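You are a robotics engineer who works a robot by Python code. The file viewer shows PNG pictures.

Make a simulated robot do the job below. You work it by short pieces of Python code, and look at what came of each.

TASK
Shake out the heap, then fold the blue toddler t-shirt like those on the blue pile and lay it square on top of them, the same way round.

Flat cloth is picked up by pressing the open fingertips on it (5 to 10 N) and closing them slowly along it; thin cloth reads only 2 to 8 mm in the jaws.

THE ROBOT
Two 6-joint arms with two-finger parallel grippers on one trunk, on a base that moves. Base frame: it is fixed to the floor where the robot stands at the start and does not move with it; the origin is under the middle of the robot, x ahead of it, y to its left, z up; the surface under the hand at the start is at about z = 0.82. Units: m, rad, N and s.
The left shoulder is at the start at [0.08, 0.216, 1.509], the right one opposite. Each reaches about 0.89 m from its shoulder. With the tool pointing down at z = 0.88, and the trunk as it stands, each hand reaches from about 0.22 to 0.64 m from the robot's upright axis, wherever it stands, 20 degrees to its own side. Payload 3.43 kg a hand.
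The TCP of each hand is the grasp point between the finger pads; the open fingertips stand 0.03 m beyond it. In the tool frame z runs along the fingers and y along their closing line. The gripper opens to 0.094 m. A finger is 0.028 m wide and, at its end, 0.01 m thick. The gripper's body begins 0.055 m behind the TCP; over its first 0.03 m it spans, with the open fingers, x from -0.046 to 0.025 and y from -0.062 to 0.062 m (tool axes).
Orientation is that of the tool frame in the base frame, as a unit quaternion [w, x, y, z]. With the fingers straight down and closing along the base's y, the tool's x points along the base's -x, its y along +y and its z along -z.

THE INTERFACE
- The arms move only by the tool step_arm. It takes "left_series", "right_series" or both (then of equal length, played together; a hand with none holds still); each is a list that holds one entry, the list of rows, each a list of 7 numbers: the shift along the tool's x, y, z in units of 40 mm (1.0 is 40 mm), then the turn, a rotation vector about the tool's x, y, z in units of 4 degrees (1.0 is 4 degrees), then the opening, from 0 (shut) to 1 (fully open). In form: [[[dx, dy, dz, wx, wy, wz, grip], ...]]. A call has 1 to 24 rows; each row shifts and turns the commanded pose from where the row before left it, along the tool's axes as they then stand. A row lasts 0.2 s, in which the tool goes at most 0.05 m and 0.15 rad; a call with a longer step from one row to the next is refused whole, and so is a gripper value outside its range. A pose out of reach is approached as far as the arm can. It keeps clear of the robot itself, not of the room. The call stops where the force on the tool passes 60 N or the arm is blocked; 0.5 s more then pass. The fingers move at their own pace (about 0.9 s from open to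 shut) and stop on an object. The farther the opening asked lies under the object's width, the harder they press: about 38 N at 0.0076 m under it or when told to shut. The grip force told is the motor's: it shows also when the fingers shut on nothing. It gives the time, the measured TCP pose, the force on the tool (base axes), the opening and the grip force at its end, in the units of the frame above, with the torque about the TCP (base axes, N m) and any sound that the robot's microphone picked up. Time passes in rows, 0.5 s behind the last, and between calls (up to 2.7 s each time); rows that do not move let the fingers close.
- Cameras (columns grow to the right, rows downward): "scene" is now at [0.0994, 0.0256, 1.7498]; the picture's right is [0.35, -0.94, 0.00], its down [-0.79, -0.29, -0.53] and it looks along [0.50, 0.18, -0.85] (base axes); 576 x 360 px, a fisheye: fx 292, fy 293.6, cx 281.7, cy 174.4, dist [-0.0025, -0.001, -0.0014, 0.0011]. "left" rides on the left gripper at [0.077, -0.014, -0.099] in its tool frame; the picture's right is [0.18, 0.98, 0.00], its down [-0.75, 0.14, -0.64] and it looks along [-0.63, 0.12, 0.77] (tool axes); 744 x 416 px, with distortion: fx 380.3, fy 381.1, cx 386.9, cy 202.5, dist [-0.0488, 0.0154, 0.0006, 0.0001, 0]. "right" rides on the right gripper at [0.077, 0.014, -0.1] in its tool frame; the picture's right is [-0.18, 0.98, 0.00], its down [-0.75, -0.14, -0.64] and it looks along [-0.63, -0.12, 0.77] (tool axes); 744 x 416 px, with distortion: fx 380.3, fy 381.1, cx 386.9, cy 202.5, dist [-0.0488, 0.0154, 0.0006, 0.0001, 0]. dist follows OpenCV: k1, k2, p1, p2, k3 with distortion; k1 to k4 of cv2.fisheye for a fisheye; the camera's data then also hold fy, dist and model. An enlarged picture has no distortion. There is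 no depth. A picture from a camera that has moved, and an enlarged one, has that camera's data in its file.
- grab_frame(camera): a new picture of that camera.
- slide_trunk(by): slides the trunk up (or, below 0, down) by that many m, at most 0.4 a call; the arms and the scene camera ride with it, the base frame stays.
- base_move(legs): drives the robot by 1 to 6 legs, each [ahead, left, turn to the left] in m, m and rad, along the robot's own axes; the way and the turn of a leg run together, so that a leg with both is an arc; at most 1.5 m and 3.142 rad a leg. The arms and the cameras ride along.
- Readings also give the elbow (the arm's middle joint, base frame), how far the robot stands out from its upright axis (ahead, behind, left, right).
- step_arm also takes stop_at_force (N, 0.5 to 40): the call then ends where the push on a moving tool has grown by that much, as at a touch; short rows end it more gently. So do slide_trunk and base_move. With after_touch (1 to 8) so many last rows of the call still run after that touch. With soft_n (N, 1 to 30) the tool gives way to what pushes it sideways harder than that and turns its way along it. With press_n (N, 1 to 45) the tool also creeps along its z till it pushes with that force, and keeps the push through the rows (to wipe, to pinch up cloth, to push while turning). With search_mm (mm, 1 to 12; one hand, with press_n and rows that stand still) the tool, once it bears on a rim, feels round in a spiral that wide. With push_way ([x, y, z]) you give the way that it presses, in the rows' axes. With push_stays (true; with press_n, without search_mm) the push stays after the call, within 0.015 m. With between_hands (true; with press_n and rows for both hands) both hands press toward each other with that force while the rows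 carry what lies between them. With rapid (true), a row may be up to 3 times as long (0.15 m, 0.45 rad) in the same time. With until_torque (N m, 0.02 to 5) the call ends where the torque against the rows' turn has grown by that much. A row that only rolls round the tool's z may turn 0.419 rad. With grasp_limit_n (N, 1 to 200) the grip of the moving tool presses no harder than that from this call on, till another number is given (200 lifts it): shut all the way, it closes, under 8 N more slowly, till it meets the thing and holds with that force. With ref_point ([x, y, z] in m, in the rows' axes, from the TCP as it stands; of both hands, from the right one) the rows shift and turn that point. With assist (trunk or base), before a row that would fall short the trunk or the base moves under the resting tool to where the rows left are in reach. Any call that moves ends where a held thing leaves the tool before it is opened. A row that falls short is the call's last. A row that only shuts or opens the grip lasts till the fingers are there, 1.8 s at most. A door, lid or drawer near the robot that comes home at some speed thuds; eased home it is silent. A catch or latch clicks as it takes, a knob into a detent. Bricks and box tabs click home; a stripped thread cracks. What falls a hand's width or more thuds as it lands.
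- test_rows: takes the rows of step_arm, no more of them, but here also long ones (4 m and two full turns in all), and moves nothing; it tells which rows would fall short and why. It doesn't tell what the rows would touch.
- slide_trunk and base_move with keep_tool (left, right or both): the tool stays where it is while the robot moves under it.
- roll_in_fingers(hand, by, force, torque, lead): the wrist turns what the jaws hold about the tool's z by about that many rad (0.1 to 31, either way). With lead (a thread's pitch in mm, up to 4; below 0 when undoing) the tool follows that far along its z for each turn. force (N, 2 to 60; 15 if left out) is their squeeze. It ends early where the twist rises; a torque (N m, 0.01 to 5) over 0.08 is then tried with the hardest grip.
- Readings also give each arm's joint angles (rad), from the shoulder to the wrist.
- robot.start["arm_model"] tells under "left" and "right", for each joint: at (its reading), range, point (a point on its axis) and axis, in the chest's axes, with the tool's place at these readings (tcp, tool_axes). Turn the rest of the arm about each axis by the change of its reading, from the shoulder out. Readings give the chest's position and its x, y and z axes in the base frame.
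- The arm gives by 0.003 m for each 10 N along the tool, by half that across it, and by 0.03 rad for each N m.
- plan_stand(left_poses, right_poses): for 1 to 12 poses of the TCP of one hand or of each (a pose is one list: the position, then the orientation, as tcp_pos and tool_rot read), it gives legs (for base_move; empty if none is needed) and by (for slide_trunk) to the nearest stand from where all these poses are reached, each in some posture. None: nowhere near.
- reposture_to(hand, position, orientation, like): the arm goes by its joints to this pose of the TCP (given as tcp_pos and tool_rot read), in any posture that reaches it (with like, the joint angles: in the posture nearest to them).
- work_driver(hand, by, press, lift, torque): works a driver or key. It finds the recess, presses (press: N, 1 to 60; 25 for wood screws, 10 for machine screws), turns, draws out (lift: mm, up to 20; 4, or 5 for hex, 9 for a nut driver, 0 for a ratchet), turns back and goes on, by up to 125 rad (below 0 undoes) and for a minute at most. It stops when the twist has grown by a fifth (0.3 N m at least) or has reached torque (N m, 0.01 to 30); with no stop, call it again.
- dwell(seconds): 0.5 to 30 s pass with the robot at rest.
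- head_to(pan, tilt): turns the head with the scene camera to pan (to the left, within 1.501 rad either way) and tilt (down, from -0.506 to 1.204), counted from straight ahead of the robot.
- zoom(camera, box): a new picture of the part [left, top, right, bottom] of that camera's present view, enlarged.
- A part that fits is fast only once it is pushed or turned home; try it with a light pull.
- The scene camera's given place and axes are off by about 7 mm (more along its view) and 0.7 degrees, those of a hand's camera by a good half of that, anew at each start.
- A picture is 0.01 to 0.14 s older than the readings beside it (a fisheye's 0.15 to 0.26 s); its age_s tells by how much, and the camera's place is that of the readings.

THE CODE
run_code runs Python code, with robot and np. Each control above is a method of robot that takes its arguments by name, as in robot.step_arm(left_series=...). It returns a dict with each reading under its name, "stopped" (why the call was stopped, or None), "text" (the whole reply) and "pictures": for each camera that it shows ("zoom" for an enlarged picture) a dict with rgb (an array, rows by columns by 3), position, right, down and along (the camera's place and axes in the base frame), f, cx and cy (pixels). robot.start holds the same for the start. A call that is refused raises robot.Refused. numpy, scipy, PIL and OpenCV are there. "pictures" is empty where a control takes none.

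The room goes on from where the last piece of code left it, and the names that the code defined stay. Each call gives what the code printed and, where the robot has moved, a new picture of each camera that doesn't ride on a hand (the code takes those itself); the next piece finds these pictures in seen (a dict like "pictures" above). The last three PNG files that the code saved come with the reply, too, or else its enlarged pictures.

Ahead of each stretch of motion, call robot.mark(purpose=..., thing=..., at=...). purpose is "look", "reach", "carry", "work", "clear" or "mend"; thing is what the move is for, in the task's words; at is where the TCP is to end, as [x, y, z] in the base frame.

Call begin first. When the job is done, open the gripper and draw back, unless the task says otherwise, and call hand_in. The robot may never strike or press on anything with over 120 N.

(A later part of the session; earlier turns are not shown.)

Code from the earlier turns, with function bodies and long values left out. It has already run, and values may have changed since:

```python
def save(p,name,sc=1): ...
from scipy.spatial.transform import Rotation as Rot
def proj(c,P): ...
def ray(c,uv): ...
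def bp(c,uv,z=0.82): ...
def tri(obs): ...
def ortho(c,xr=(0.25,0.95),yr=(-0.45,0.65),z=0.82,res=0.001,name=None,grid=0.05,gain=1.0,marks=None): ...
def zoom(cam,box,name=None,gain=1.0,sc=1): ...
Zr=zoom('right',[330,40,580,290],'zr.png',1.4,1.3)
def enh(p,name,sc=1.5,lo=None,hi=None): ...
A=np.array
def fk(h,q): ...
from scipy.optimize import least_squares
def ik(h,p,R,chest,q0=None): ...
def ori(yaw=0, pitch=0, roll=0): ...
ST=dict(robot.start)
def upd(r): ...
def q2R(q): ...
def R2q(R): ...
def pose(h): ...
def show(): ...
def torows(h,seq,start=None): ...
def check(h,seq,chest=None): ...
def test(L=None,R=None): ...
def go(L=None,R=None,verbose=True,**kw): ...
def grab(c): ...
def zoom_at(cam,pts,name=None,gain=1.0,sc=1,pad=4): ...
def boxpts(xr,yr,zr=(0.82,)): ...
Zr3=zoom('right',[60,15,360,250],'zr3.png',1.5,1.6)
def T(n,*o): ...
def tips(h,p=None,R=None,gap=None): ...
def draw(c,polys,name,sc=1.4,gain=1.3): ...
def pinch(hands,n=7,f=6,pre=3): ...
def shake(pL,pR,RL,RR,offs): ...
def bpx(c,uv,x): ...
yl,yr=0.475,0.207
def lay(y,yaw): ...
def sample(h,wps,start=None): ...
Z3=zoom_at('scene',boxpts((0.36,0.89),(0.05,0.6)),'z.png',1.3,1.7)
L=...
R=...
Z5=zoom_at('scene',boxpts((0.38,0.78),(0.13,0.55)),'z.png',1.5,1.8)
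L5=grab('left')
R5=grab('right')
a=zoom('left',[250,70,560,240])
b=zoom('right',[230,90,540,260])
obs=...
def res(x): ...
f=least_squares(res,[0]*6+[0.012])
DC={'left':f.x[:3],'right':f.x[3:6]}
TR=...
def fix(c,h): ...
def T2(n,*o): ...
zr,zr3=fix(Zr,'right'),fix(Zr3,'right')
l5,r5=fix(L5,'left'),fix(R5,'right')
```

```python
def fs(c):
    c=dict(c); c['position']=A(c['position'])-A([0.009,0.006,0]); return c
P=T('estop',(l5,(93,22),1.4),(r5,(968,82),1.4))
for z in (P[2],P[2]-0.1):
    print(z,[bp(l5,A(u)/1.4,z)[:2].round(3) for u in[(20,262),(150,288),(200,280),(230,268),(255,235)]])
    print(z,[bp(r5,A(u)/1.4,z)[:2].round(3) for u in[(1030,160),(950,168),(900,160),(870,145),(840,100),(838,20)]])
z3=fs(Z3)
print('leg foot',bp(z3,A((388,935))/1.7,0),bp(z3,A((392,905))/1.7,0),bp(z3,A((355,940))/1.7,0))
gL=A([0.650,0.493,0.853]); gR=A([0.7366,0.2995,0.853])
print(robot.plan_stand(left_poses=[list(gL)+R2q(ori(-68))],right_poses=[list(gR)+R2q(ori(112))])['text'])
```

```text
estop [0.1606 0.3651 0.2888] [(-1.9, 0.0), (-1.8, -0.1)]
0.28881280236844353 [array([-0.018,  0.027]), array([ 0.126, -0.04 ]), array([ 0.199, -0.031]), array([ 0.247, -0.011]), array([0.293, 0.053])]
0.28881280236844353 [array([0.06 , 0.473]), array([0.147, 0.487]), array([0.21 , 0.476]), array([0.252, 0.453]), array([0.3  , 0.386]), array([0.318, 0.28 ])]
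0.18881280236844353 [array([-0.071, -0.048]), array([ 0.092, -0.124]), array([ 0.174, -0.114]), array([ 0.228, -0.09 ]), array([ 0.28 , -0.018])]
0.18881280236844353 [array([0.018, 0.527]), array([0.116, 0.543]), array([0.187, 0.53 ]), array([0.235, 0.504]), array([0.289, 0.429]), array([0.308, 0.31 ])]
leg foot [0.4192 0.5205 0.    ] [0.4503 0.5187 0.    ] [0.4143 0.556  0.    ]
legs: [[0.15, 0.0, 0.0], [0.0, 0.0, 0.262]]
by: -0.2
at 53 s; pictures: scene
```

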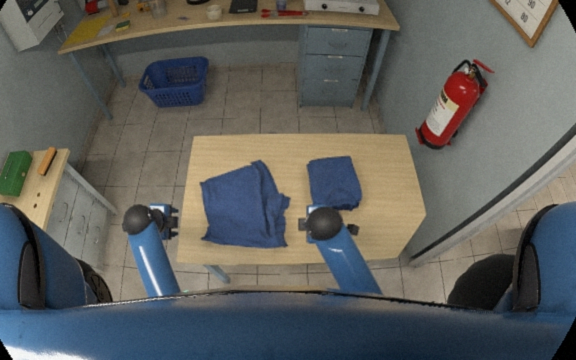

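```python
robot.mark(purpose='reach',thing='hem corners of the t-shirt',at=list(gL))
r=upd(robot.base_move(legs=[[0.04,0.07,0.0]])); show(); print(ST['stands out'])
L=sample('left',[(9,[gL[0]-0.005,gL[1],1.025],ori(-68),0.58)])
R=sample('right',[(10,[gR[0]-0.005,gR[1],1.025],ori(112),0.58)])
check('left',L); check('right',R)
```

```text
left [0.4825 0.6126 0.9881] z [ 0.34  0.   -0.94] y [0.94 0.   0.34] F [0.0, 0.7, -0.3] gap 0.0563 gf 0.0
right [0.4823 0.203  0.9899] z [ 0.34 -0.   -0.94] y [-0.94 -0.   -0.34] F [-1.0, 0.3, 0.6] gap 0.0565 gf 0.1
t 54.2 stopped None base [0.1096, 0.2929, -0.009] chest [0.1148, 0.2993, 1.5083]
[0.42, 0.38, 0.43, 0.38]
left n 9 max step 0.03 max turn 0.057 bad [] q [-0.04  0.28  0.    1.6  -0.   -1.88 -1.14]
right n 10 max step 0.0356 max turn 0.051 bad [] q [-0.39  0.7   0.    0.91  0.   -1.61 -1.57]
at 54 s; pictures: scene
```

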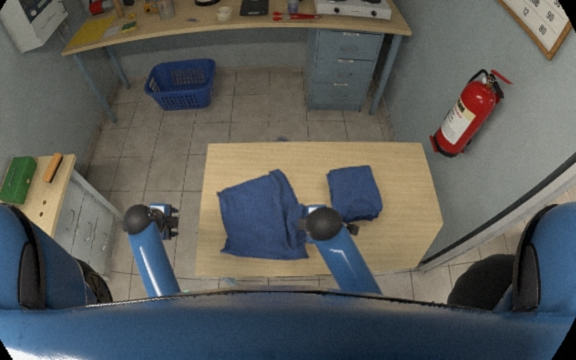

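```python
go(L,R)
r=upd(robot.slide_trunk(by=-0.125)); show()
def hc(h): return fix(grab(h),h)
def tips(h,p=None,R=None,gap=None):
    pp,RR=pose(h); p=pp if p is None else p; R=RR if R is None else R; gap=ST[h+'_finger_gap'] if gap is None else gap
    return [[p+R@A([sx*0.013,s*(gap/2+t),0.03]) for sx,t in((-1,0),(1,0),(1,0.01),(-1,0.01))] for s in(-1,1)]
Lc=hc('left'); Rc=hc('right')
draw(Lc,tips('left',gL),'l.png'); draw(Rc,tips('right',gR),'r.png')
```

```text
left [0.6432 0.4894 1.0276] z [ 0.  0. -1.] y [0.93 0.37 0.  ] F [-0.1, 0.5, -0.1] gap 0.0563 gf 0.0
right [0.7289 0.2956 1.0274] z [ 0.  0. -1.] y [-0.93 -0.37 -0.  ] F [-0.9, 1.0, -0.1] gap 0.0534 gf 0.1
t 56.7 stopped None base [0.1096, 0.2929, -0.009] chest [0.1113, 0.2934, 1.5083]
left [0.643  0.4893 0.9035] z [ 0.  0. -1.] y [0.93 0.37 0.  ] F [-1.1, 0.2, 0.3] gap 0.0563 gf 0.0
right [0.7282 0.2954 0.903 ] z [ 0.  0. -1.] y [-0.93 -0.37 -0.  ] F [0.5, 0.7, 0.9] gap 0.0534 gf 0.1
t 58.7 stopped None base [0.1096, 0.293, -0.009] chest [0.111, 0.2931, 1.383]
at 59 s; pictures: scene, l.png, r.png
```

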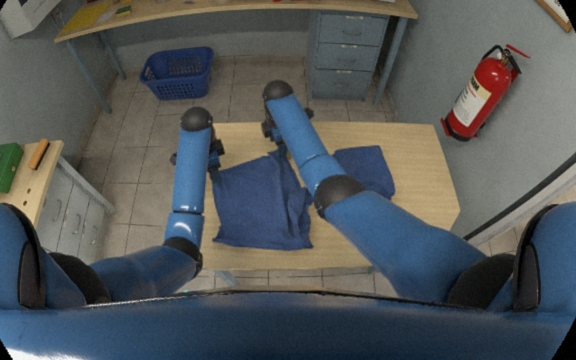

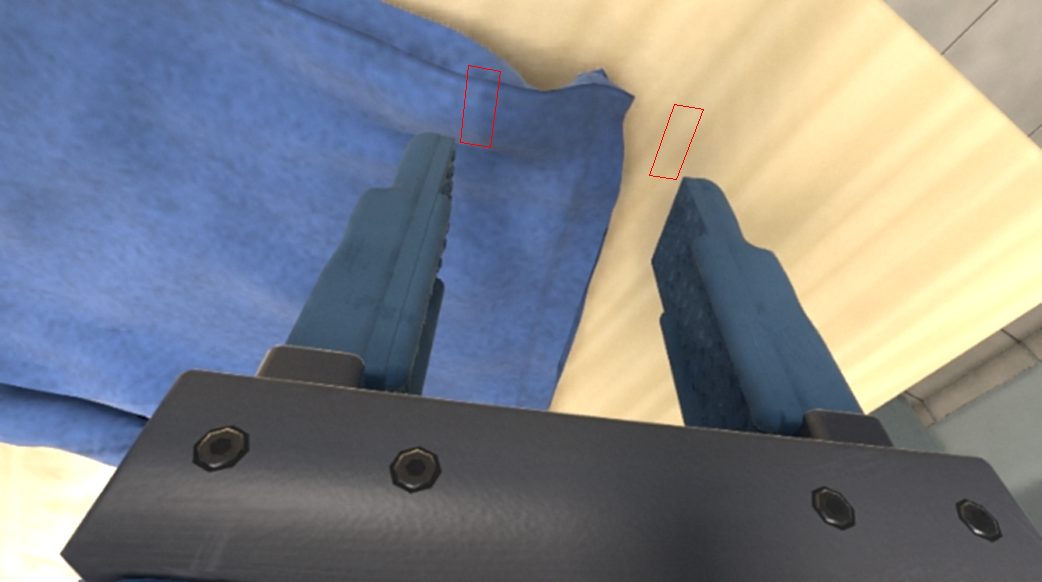

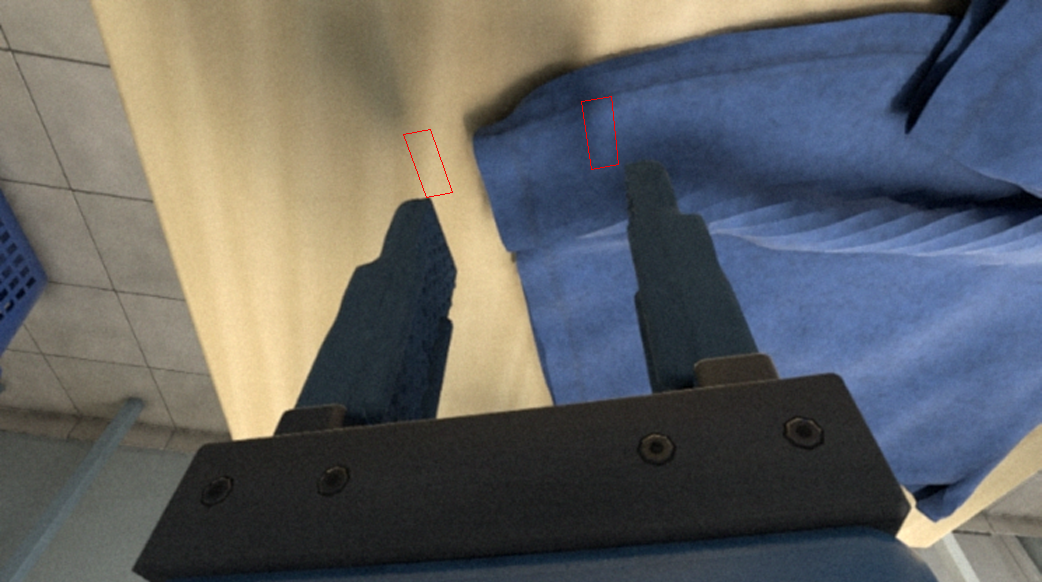

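```python
gL=gL+ori(-68)@A([-0.001,0,0]); gR=gR+ori(112)@A([0.002,0.001,0])
L=sample('left',[(2,gL+[0,0,0.02],ori(-68),0.58),(2,gL+[0,0,0.003],None,None)])
R=sample('right',[(2,gR+[0,0,0.02],ori(112),0.58),(2,gR+[0,0,0.003],None,None)])
go(L,R)
r=pinch(['left','right'],pre=2)
draw(hc('left'),[],'l.png'); draw(hc('right'),[],'r.png')
```

```text
left [0.6503 0.4922 0.855 ] z [-0. -0. -1.] y [ 0.92  0.38 -0.  ] F [-0.1, 0.4, 2.3] gap 0.0563 gf 0.1
right [0.7372 0.2973 0.8557] z [ 0.  0. -1.] y [-0.93 -0.38 -0.  ] F [-0.5, 0.1, 2.1] gap 0.0534 gf 0.1
t 60.0 stopped None base [0.1096, 0.2929, -0.009] chest [0.1115, 0.2931, 1.383]
left [0.6497 0.4916 0.8525] z [-0. -0. -1.] y [ 0.92  0.38 -0.01] F [-0.8, 0.3, 5.7] gap 0.0042 gf 38.4
right [0.7375 0.2978 0.8521] z [ 0.  0. -1.] y [-0.93 -0.38 -0.  ] F [-1.0, 1.2, 5.7] gap 0.0032 gf 32.5
t 63.9 stopped None base [0.1097, 0.293, -0.009] chest [0.1101, 0.2929, 1.383]
at 64 s; pictures: scene, l.png, r.png
```

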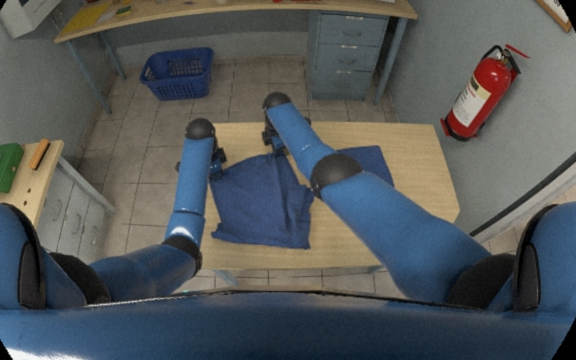

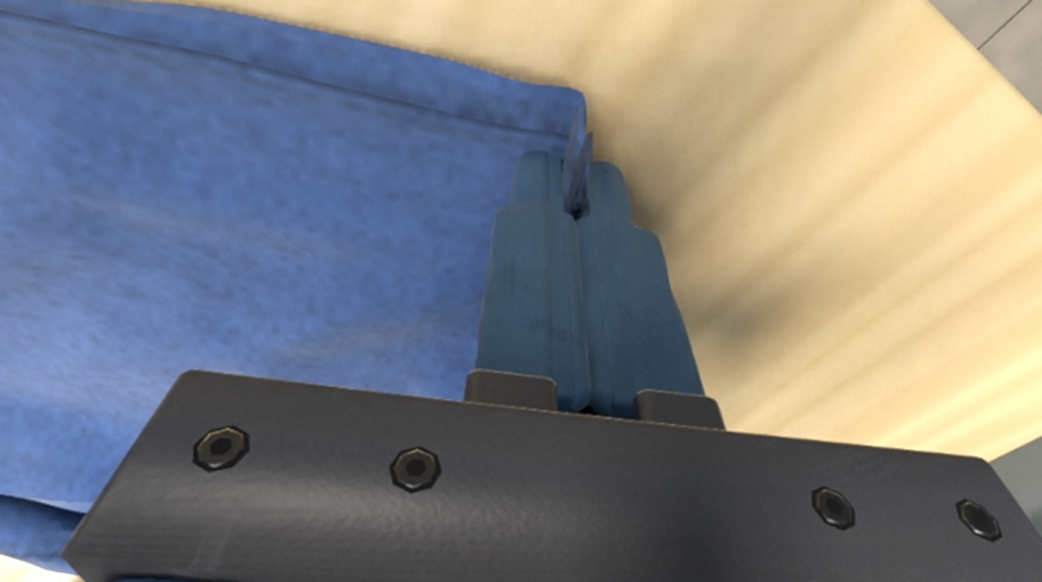

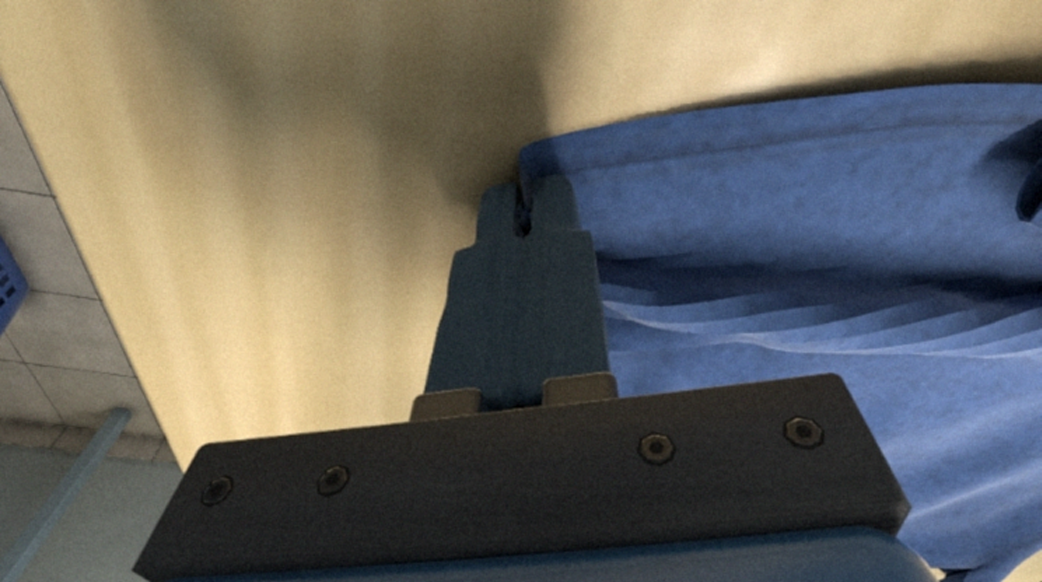

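```python
show()
robot.mark(purpose='work',thing='lift the t-shirt by its hem corners to shake it out',at=[0.66,0.478,1.32])
r=upd(robot.slide_trunk(by=0.125)); show()
L=sample('left',[(6,[0.645,0.487,1.12],ori(-79,30),0),(8,[0.66,0.478,1.32],ori(-90,70),0)])
R=sample('right',[(6,[0.69,0.272,1.12],ori(101,30),0),(8,[0.66,0.255,1.32],ori(90,70),0)])
check('left',L); check('right',R)
print([round(float(np.linalg.norm(l[0]-r_[0])),3) for l,r_ in zip(L,R)])
go(L,R)
a=zoom_at('scene',boxpts((0.6,0.75),(0.12,0.6),(0.86,1.33)),'a.png',1.5,1.7)
draw(hc('left'),[],'l.png'); draw(hc('right'),[],'r.png')
```

```text
left [0.6497 0.4916 0.8525] z [-0. -0. -1.] y [ 0.92  0.38 -0.01] F [-0.8, 0.3, 5.7] gap 0.0042 gf 38.4
right [0.7375 0.2978 0.8521] z [ 0.  0. -1.] y [-0.93 -0.38 -0.  ] F [-1.0, 1.2, 5.7] gap 0.0032 gf 32.5
t 63.9 stopped None base [0.1097, 0.293, -0.009] chest [0.1101, 0.2929, 1.383]
left [0.6502 0.4919 0.9747] z [-0. -0. -1.] y [ 0.92  0.38 -0.  ] F [-0.1, 0.0, -0.3] gap 0.0042 gf 37.7
right [0.7369 0.2975 0.9728] z [-0.    0.01 -1.  ] y [-0.93 -0.38 -0.  ] F [0.6, 0.0, -0.4] gap 0.0032 gf 32.5
t 66.0 stopped None base [0.1096, 0.2929, -0.009] chest [0.1112, 0.2932, 1.5075]
left n 14 max step 0.0308 max turn 0.094 bad [] q [-0.1   0.08  0.    2.46 -0.11 -1.32 -1.51]
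right n 14 max step 0.031200000000000002 max turn 0.093 bad [] q [-0.58  0.2   0.    2.29 -0.54 -1.36 -1.23]
[0.213, 0.214, 0.215, 0.217, 0.218, 0.22, 0.22, 0.221, 0.221, 0.221, 0.222, 0.222, 0.223, 0.223]
left [0.6579 0.4768 1.32  ] z [ 0.94 -0.   -0.34] y [ 0.34 -0.01  0.94] F [1.4, -0.2, 0.6] gap 0.0038 gf 37.7
right [0.6578 0.2556 1.3206] z [ 0.94 -0.   -0.34] y [-0.34 -0.   -0.94] F [3.7, 2.3, 0.8] gap 0.003 gf 32.8
t 69.5 stopped None base [0.1096, 0.293, -0.009] chest [0.1106, 0.2932, 1.5075]
at 71 s; pictures: scene, a.png, l.png, r.png
```

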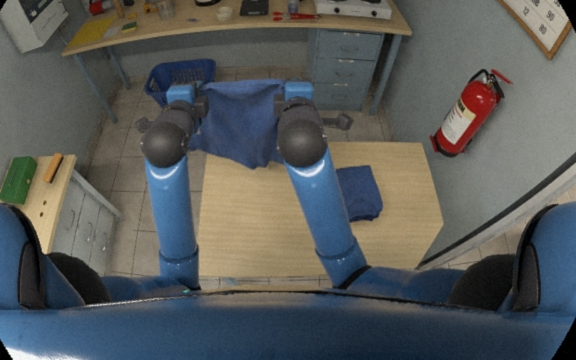

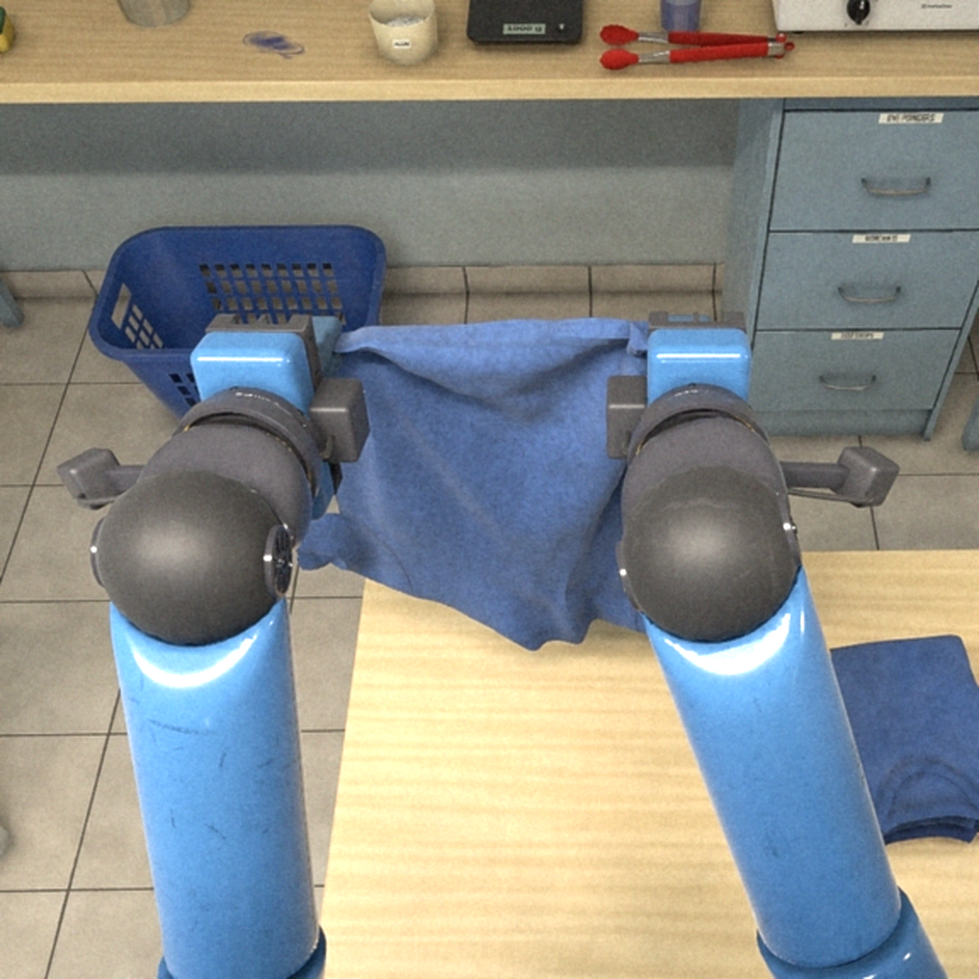

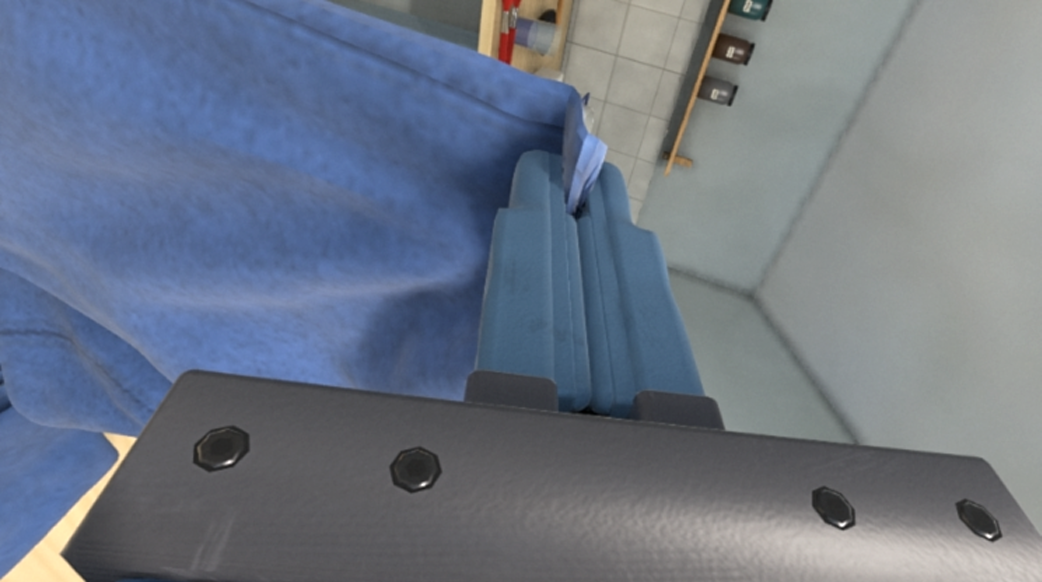

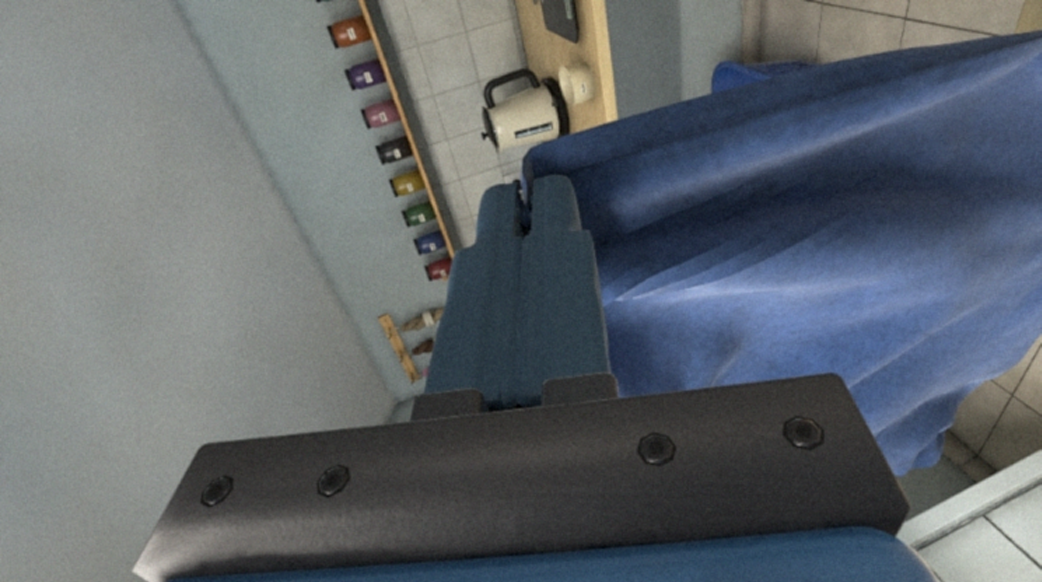

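```python
robot.mark(purpose='work',thing='shake out the t-shirt',at=[0.66,0.485,1.32])
L=sample('left',[(4,[0.66,0.489,1.32],ori(-90,70),0)]); R=sample('right',[(4,[0.66,0.244,1.32],ori(90,70),0)])
r=go(L,R,stop_at_force=5)
pl,_=pose('left'); pr,_=pose('right'); W=pl[1]-pr[1]; print('width',W)
yc=(pl[1]+pr[1])/2; W=W-(0.008 if r['stopped'] else 0.002)
up=[0.045,0,0.055]; dn=[-0.035,0,-0.055]
offs=[[0,0,0],up,dn,up,dn,dn,up,dn,up,dn,dn,[0,0,0],[0,0,0],[0,0,0]]
L,R=shake([0.67,yc+W/2,1.33],[0.67,yc-W/2,1.33],ori(-90,70),ori(90,70),offs)
r=go(L,R,rapid=True)
```

```text
left [0.6609 0.4888 1.3194] z [ 0.94  0.   -0.34] y [0.34 0.   0.94] F [1.3, -3.7, 1.1] gap 0.0038 gf 38.3
right [0.6608 0.2452 1.3199] z [ 0.94  0.   -0.34] y [-0.34 -0.   -0.94] F [1.5, 3.5, 1.7] gap 0.003 gf 32.1
t 71.8 stopped None base [0.1096, 0.2929, -0.009] chest [0.1115, 0.2931, 1.5075]
width 0.2436
left n 14 max step 0.136 max turn 0.003 bad [] q [-0.07  0.13  0.    2.44 -0.07 -1.35 -1.53]
right n 14 max step 0.136 max turn 0.003 bad [] q [-0.54  0.23  0.    2.29 -0.51 -1.38 -1.27]
left [0.6659 0.4875 1.3321] z [ 0.94 -0.   -0.34] y [0.34 0.   0.94] F [-0.3, -2.7, 0.3] gap 0.0038 gf 38.0
right [0.666  0.2446 1.3309] z [ 0.94  0.01 -0.34] y [-0.34  0.01 -0.94] F [1.7, 2.2, 1.6] gap 0.003 gf 32.1
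t 76.5 stopped None base [0.1101, 0.2939, -0.003] chest [0.1072, 0.2925, 1.5075]
at 77 s; pictures: scene
```

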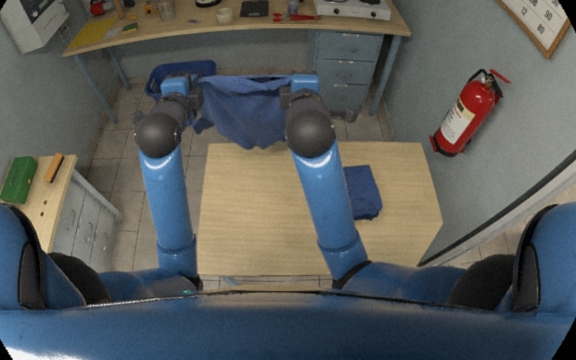

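```python
a=zoom('scene',[170,60,310,200],'a.png',1.5,1.7)
draw(hc('left'),[],'l.png'); draw(hc('right'),[],'r.png')
```

```text
at 79 s; pictures: a.png, l.png, r.png
```

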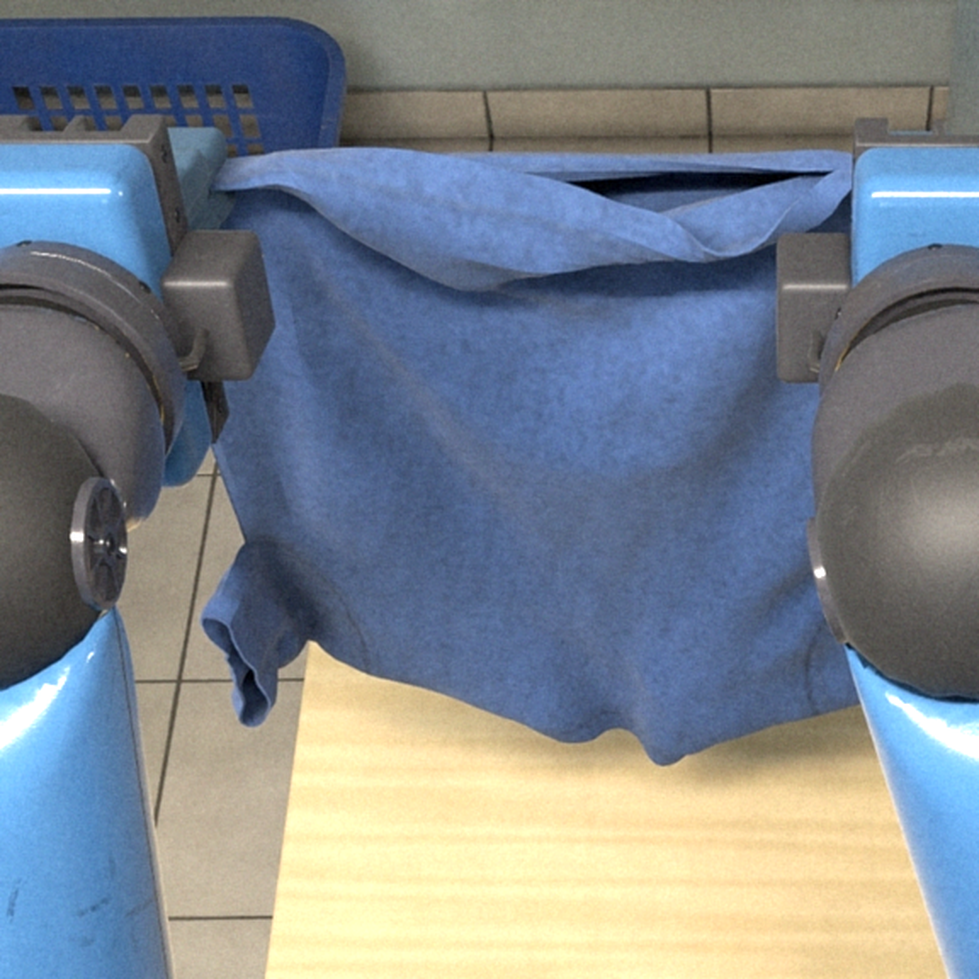

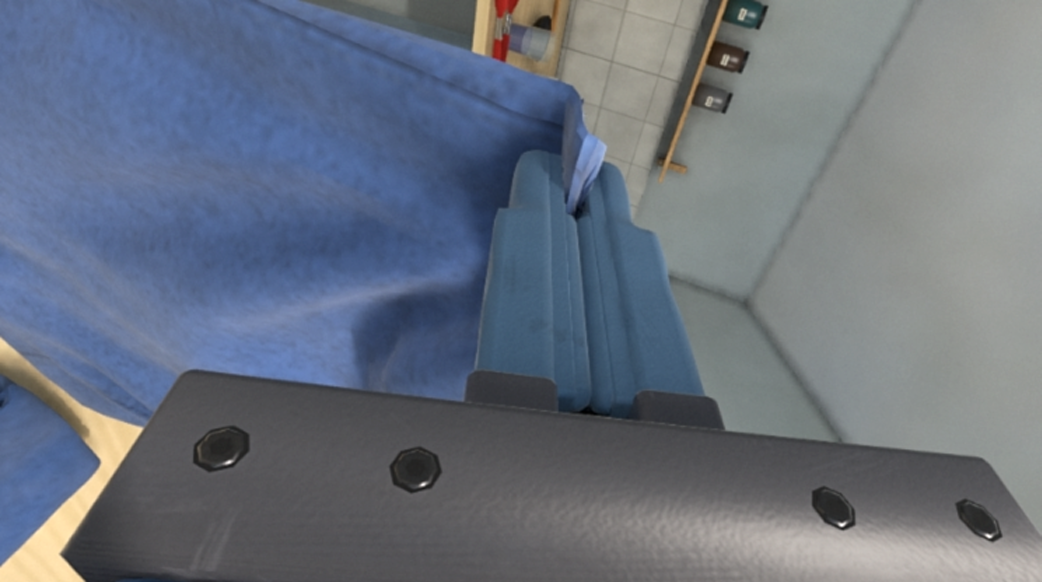

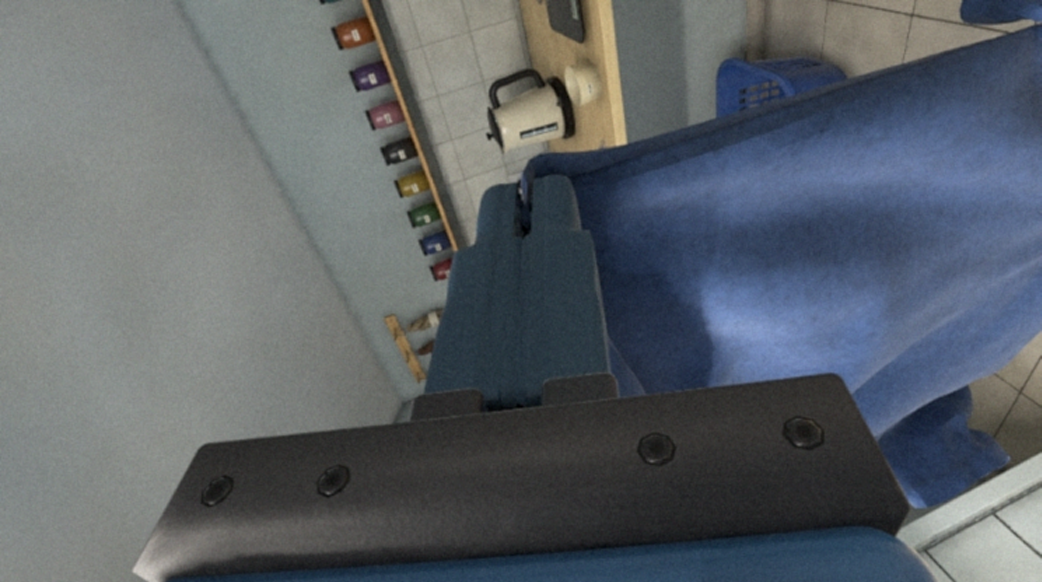

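```python
b=zoom('scene',[190,110,300,185],'b.png',1.6,1.9)
for uv in [(665,765),(570,740),(370,675),(815,715),(245,545),(250,725)]: print(bpx(fs(a),A(uv)/1.7,0.70))
enh(b,'e.png',1.9,35,100)
c=zoom('right',[560,200,744,400],'c.png',1.6,1.5)
```

```text
[0.7    0.3477 0.9194]
[0.7    0.3945 0.9446]
[0.7    0.4842 1.0048]
[0.7    0.2702 0.9669]
[0.7    0.5183 1.106 ]
[0.7    0.5529 0.9606]
at 81 s; pictures: b.png, e.png, c.png
```

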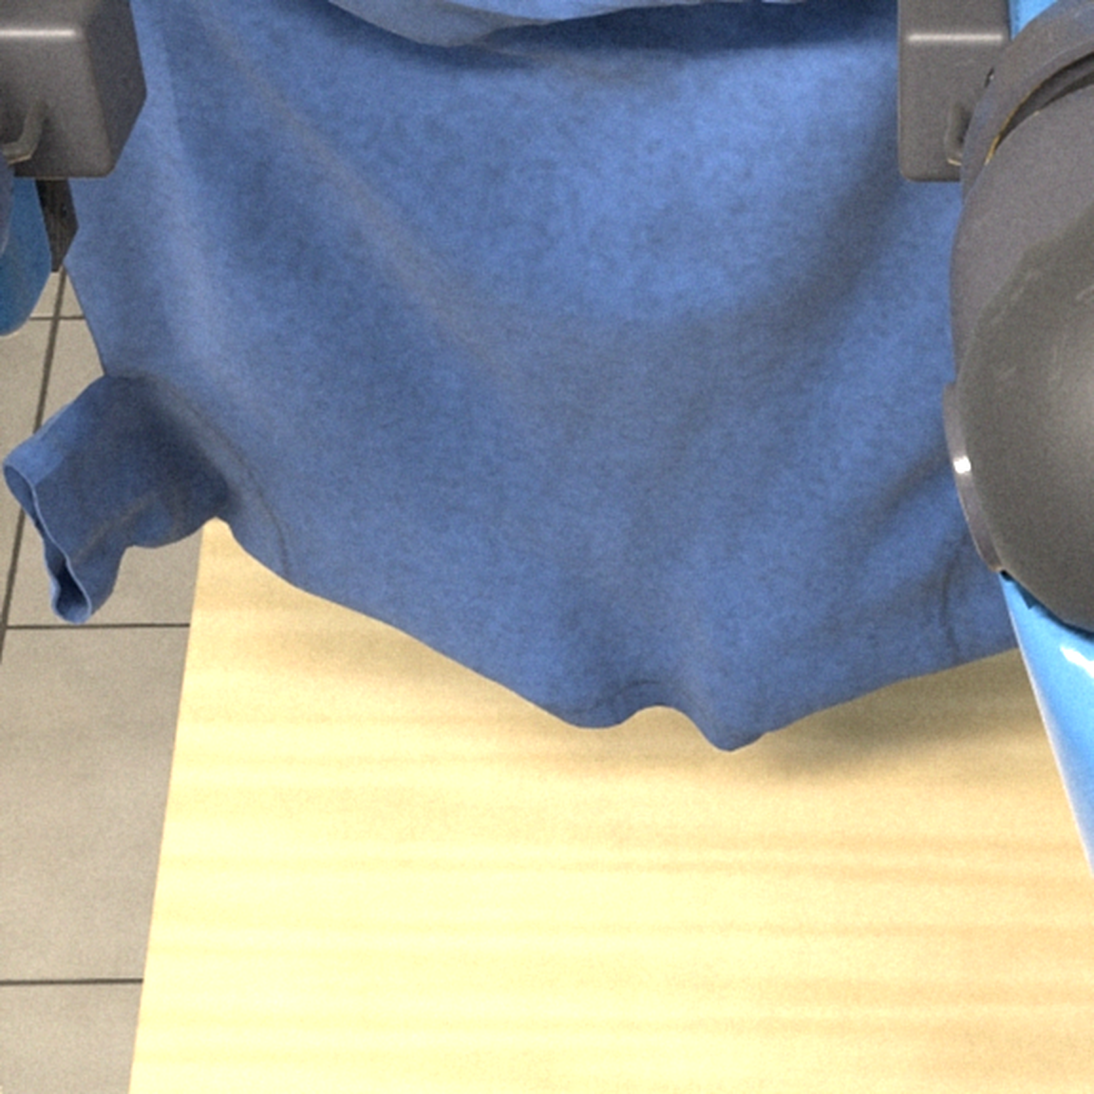

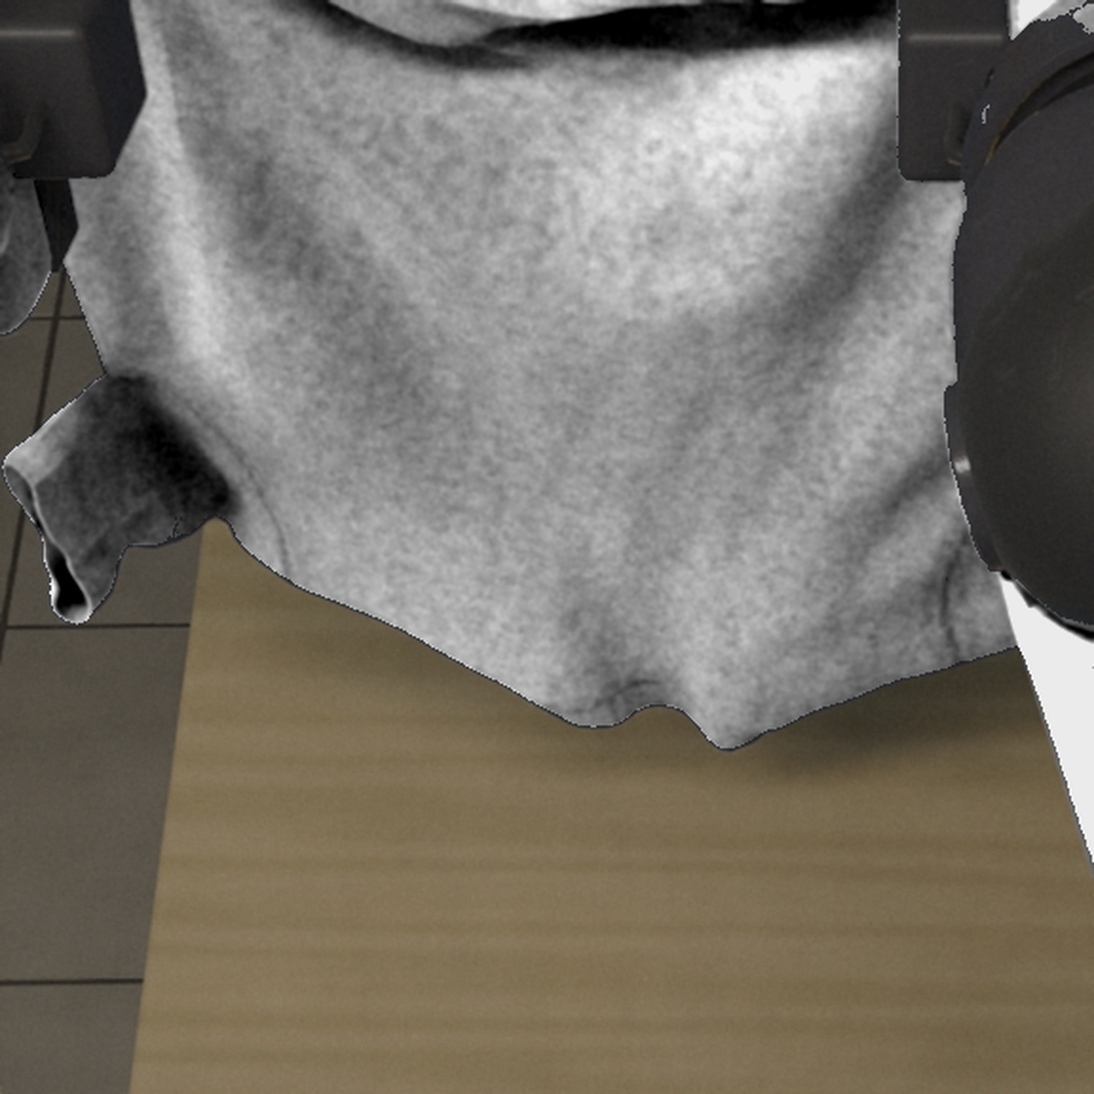

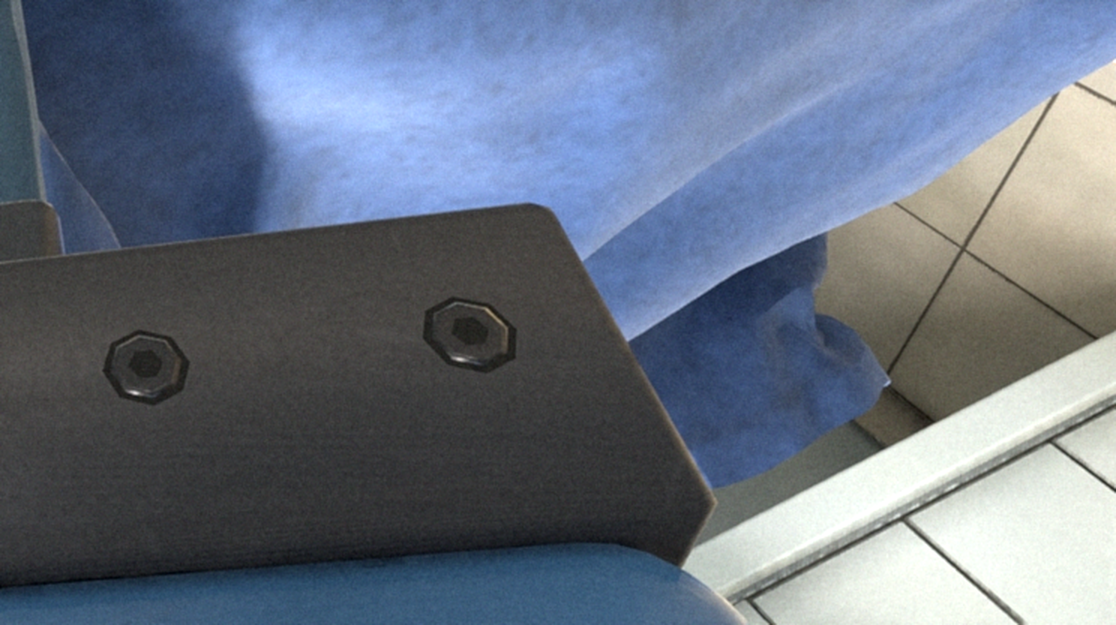

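```python
def tcp(tip,R): return A(tip,float)-0.03*R[:,2]
def tipof(h):
    p,R=pose(h); return p+0.03*R[:,2]
def caps(h,q,chest,Rc=np.eye(3)):
    P,R,pts=fk(h,q); f=lambda x: Rc@x+chest
    P=f(P); R=Rc@R; sh,el,wr=f(pts[1]),f(pts[3]),f(pts[5]); s=1 if h=='right' else -1
    t=lambda x,y,z: P+R@A([x,y,z])
    return [('upper',sh,el,0.062),('fore',el,wr,0.05),('wrist',wr,t(0,0,-0.11),0.047),('body',t(-0.01,-0.04,-0.075),t(-0.01,0.04,-0.075),0.038),('cam',t(0.03,0,-0.13),t(0.085,s*0.014,-0.11),0.022),('box',t(-0.045,0,-0.13),t(-0.045,0,-0.11),0.022),('fing',t(0,0,-0.05),t(0,0,0.02),0.017)]
def segd(a0,a1,b0,b1):
    s=np.linspace(0,1,15)[:,None]; Pa=a0+s*(a1-a0); Pb=b0+s*(b1-b0)
    return np.linalg.norm(Pa[:,None]-Pb[None],axis=2).min()
def check2(L,R,chest=None,heading=None,qL=None,qR=None,step=1,quiet=False):
    chest=A(ST['chest position']) if chest is None else A(chest,float)
    Rc=A(ST['chest axes']).T if heading is None else Rot.from_euler('z',heading).as_matrix()
    q={'left':A(ST['left_joint angles'] if qL is None else qL),'right':A(ST['right_joint angles'] if qR is None else qR)}
    n=max(len(L),len(R)); S={'left':L+[L[-1]]*(n-len(L)),'right':R+[R[-1]]*(n-len(R))}; bad=[]; worst=(9,None); mq=0
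    for i in list(range(0,n-1,step))+[n-1]:
        C={}
        for h in q:
            p,RR,g=S[h][i]; qn,e=ik(h,Rc.T@(p-chest),Rc.T@RR,np.zeros(3),q[h])
            if i>0: mq=max(mq,np.abs(qn-q[h]).max()/step)
            q[h]=qn
            if e>1e-3: bad.append((h[0],i,round(float(e),3)))
            C[h]=caps(h,q[h],chest,Rc)
        for n1,a0,a1,r1 in C['left']:
            for n2,b0,b1,r2 in C['right']:
                d=segd(a0,a1,b0,b1)-r1-r2
                if d<worst[0]: worst=(round(float(d),3),i,n1,n2)
    ms=max(np.linalg.norm(S[h][i+1][0]-S[h][i][0]) for h in q for i in range(n-1)) if n>1 else 0
    mt=max(np.linalg.norm(Rot.from_matrix(S[h][i][1].T@S[h][i+1][1]).as_rotvec()) for h in q for i in range(n-1)) if n>1 else 0
    if not quiet: print('n',n,'step %.3f turn %.3f dq %.2f'%(ms,mt,mq),'bad',bad,'clear',worst,'qL',q['left'].round(2),'qR',q['right'].round(2))
    return q['left'],q['right'],bad,worst
def stip(h,wps,start=None):
    # like sample, but the waypoints are places of the fingertips
    p,R=pose(h) if start is None else start
    s=sample(h,wps,start=(p+0.03*R[:,2],R)); return [(tcp(pp,RR),RR,g) for pp,RR,g in s]
def hemway(cs):
    WL=[];WR=[]
    for n,c,psi,w,oL,oR in cs:
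        u=A([-np.sin(np.radians(psi)),np.cos(np.radians(psi)),0])
        WL.append((n,A(c)+u*w/2,oL,0)); WR.append((n,A(c)-u*w/2,oR,0))
    return WL,WR
dy=0.29
sL=(pose('left')[0]+[0,dy,0],pose('left')[1]); sR=(pose('right')[0]+[0,dy,0],pose('right')[1])
ch=A(ST['chest position'])+[0,dy,0]
W1=[(4,[0.665,0.655,1.30],-22,0.234,ori(-108,60,0),ori(70,58,14)),
    (4,[0.635,0.65,1.27],-46,0.232,ori(-130,48,0),ori(48,42,32)),
    (4,[0.605,0.645,1.225],-70,0.232,ori(-152,36,2),ori(24,24,46)),
    (4,[0.59,0.64,1.15],-90,0.234,ori(-172,22,4),ori(4,8,48)),
    (6,[0.59,0.625,1.01],-90,0.238,ori(-178,4,6),ori(0,0,36))]
WL,WR=hemway(W1); L1=stip('left',WL,sL); R1=stip('right',WR,sR)
qL,qR,_,_=check2(L1,R1,ch,0)
print([round(float(np.linalg.norm(l[0]+0.03*l[1][:,2]-r_[0]-0.03*r_[1][:,2])),3) for l,r_ in zip(L1,R1)])
# the last part, after the base has gone back and the trunk has come down
e=lambda s,d:(s[-1][0]+d,s[-1][1])
W2=[(8,[0.59,0.195,0.832],-90,0.241,ori(-180,0,6),ori(0,0,10))]
for tz in (0.13,0.15):
    WL,WR=hemway(W2); d=A([0,-dy,-tz]); L2=stip('left',WL,e(L1,d)); R2=stip('right',WR,e(R1,d))
    check2(L2,R2,ch+d,0,qL,qR)
```

```text
n 22 step 0.029 turn 0.178 dq 0.17 bad [('r', 6, 0.008), ('r', 7, 0.015), ('r', 8, 0.017), ('r', 9, 0.016), ('r', 10, 0.011), ('r', 11, 0.002)] clear (0.008, 15, 'fore', 'body') qL [-0.37  0.56  0.    1.2  -0.12 -1.73 -2.76] qR [-0.4  -0.12  0.    1.98  0.57 -1.59  0.49]
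[0.239, 0.236, 0.234, 0.234, 0.233, 0.233, 0.232, 0.232, 0.232, 0.232, 0.232, 0.232, 0.231, 0.231, 0.233, 0.234, 0.235, 0.236, 0.236, 0.237, 0.238, 0.238]
n 8 step 0.024 turn 0.057 dq 0.27 bad [('l', 6, 0.004), ('l', 7, 0.009)] clear (0.051, 0, 'fore', 'body') qL [-0.57  1.    0.    0.22 -0.09 -1.24 -2.54] qR [-0.27 -0.16  0.    2.01  0.17 -1.79  0.31]
n 8 step 0.023 turn 0.057 dq 0.22 bad [('l', 7, 0.003)] clear (0.051, 0, 'fore', 'body') qL [-0.57  1.03  0.    0.22 -0.09 -1.3  -2.54] qR [-0.27 -0.15  0.    2.06  0.18 -1.86  0.32]
at 81 s; pictures: none, as the robot has not moved
```

```python
dy=0.31
sL=(pose('left')[0]+[0,dy,0],pose('left')[1]); sR=(pose('right')[0]+[0,dy,0],pose('right')[1])
ch=A(ST['chest position'])+[0,dy,0]
W1=[(5,[0.675,0.67,1.295],-22,0.234,ori(-108,58,0),ori(70,60,14)),
    (5,[0.655,0.66,1.255],-46,0.232,ori(-130,44,0),ori(48,46,32)),
    (5,[0.625,0.645,1.20],-70,0.232,ori(-152,30,0),ori(24,30,46)),
    (4,[0.60,0.632,1.125],-90,0.234,ori(-170,18,0),ori(4,14,48)),
    (5,[0.588,0.62,1.01],-90,0.238,ori(-176,4,3),ori(0,0,36))]
WL,WR=hemway(W1); L1=stip('left',WL,sL); R1=stip('right',WR,sR)
qL,qR,_,_=check2(L1,R1,ch,0)
W2=[(8,[0.588,0.195,0.832],-90,0.241,ori(-180,3,3),ori(0,0,10))]
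for back,tz in ((0.33,0.14),(0.34,0.15)):
    WL,WR=hemway(W2); d=A([0,-back,-tz]); L2=stip('left',WL,e(L1,d)); R2=stip('right',WR,e(R1,d))
    check2(L2,R2,ch+d,0,qL,qR)
```

```text
n 24 step 0.028 turn 0.141 dq 0.12 bad [('r', 9, 0.001), ('r', 10, 0.003), ('r', 11, 0.003), ('r', 12, 0.001)] clear (0.035, 18, 'fore', 'body') qL [-0.4   0.57  0.    1.18 -0.08 -1.71 -2.69] qR [-0.33 -0.15  0.    2.01  0.59 -1.62  0.43]
n 8 step 0.017 turn 0.057 dq 0.08 bad [] clear (0.049, 7, 'fore', 'fore') qL [-0.54  0.78  0.    0.68 -0.07 -1.45 -2.59] qR [-0.33 -0.15  0.    2.02  0.17 -1.81  0.38]
n 8 step 0.015 turn 0.057 dq 0.07 bad [] clear (0.043, 7, 'fore', 'fore') qL [-0.53  0.75  0.    0.78 -0.07 -1.51 -2.61] qR [-0.37 -0.13  0.    2.04  0.17 -1.84  0.42]
at 81 s; pictures: none, as the robot has not moved
```

```python
robot.mark(purpose='carry',thing='t-shirt: turn it and bring it beside the table edge to lay it face down',at=[0.707,0.62,1.04])
r=upd(robot.base_move(legs=[[0.0,0.31,0.0]])); show(); print(ST['stands out'])
W1=[(5,[0.678,0.672,1.30],-22,0.234,ori(-108,58,0),ori(70,63,14)),
    (5,[0.658,0.665,1.262],-46,0.232,ori(-130,45,0),ori(48,52,32)),
    (5,[0.628,0.652,1.21],-70,0.232,ori(-152,31,0),ori(24,36,46)),
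    (4,[0.60,0.636,1.13],-90,0.234,ori(-170,18,0),ori(4,16,48)),
    (5,[0.588,0.62,1.01],-90,0.238,ori(-176,4,3),ori(0,0,36))]
WL,WR=hemway(W1); L1=stip('left',WL); R1=stip('right',WR)
check2(L1,R1); test(L1,R1)
```

```text
left [0.6723 0.6467 1.3306] z [ 0.94 -0.01 -0.34] y [0.34 0.   0.94] F [0.8, -3.2, 0.1] gap 0.0038 gf 37.9
right [0.6711 0.4037 1.3298] z [ 0.94  0.   -0.34] y [-0.34  0.01 -0.94] F [3.6, 2.8, 0.8] gap 0.003 gf 32.6
t 86.7 stopped stopped in leg 1: the robot was blocked (the scanner: something stands in the base's way); the commanded pose is now the measured one base [0.1099, 0.456, -0.012] chest [0.1126, 0.4545, 1.5075]
[0.59, 0.38, 0.36, 0.36]
n 24 step 0.044 turn 0.139 dq 0.17 bad [] clear (-0.024, 19, 'fore', 'body') qL [-0.11  0.43  0.    1.42 -0.06 -1.78 -2.97] qR [-0.73  0.05  0.    1.8   0.46 -1.42  0.75]
left hand would fall short: row 19, 20 (row 19: the arm would meet the other arm; short by 0.021 m and 0.087 rad; another posture of the arm reaches the last pose; with assist the robot looks for a place from which the rows are in reach)
right hand would fall short: row 19, 20 (row 19: the arm would meet the other arm; short by 0.011 m and 0.07 rad; another posture of the arm reaches the last pose; with assist the robot looks for a place from which the rows are in reach)
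at 87 s; pictures: scene
```

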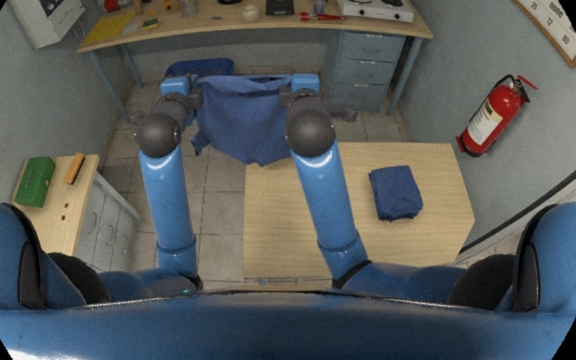

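```python
r=upd(robot.base_move(legs=[[-0.05,0.15,0.012]])); show(); print(ST['stands out'])
W1=[(5,[0.635,0.67,1.30],-22,0.234,ori(-108,58,0),ori(70,63,14)),
    (5,[0.622,0.665,1.262],-46,0.232,ori(-130,45,0),ori(48,52,32)),
    (5,[0.602,0.652,1.21],-70,0.232,ori(-152,31,0),ori(24,34,46)),
    (4,[0.59,0.636,1.13],-90,0.234,ori(-170,18,0),ori(4,14,48)),
    (5,[0.588,0.62,1.01],-90,0.238,ori(-176,6,3),ori(0,0,36))]
WL,WR=hemway(W1); L1=stip('left',WL); R1=stip('right',WR)
check2(L1,R1); test(L1,R1)
```

```text
left [0.6214 0.7986 1.3306] z [ 0.94  0.01 -0.34] y [0.34 0.   0.94] F [2.6, -2.9, -0.6] gap 0.0038 gf 37.7
right [0.623  0.5557 1.3292] z [ 0.94  0.01 -0.34] y [-0.34  0.01 -0.94] F [3.0, 3.4, 1.6] gap 0.003 gf 32.4
t 88.6 stopped None base [0.0646, 0.6005, 0.002] chest [0.0641, 0.6, 1.5075]
[0.59, 0.38, 0.38, 0.38]
n 24 step 0.029 turn 0.139 dq 0.13 bad [] clear (0.033, 17, 'fore', 'body') qL [-0.37  0.69  0.    0.98 -0.08 -1.58 -2.71] qR [-0.29 -0.03  0.    1.9   0.6  -1.64  0.4 ]
every row is in reach
at 89 s; pictures: scene
```

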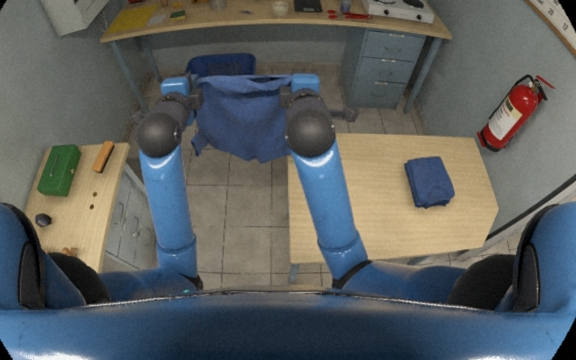

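```python
go(L1,R1)
a=zoom_at('scene',boxpts((0.36,0.85),(0.45,0.8),(0.6,1.05)),'a.png',1.5,1.6)
draw(hc('left'),[],'l.png'); draw(hc('right'),[],'r.png')
```

```text
left [0.703  0.6204 1.0404] z [ 0.11  0.05 -0.99] y [ 0.07 -1.   -0.04] F [-1.5, 0.1, 0.3] gap 0.0038 gf 37.8
right [0.469  0.6041 1.0343] z [ 0.    0.58 -0.81] y [-0.01  0.81  0.58] F [0.6, 1.3, 0.7] gap 0.003 gf 32.6
t 97.0 stopped None base [0.0646, 0.6005, 0.002] chest [0.0636, 0.6032, 1.5075]
at 98 s; pictures: scene, a.png, l.png, r.png
```

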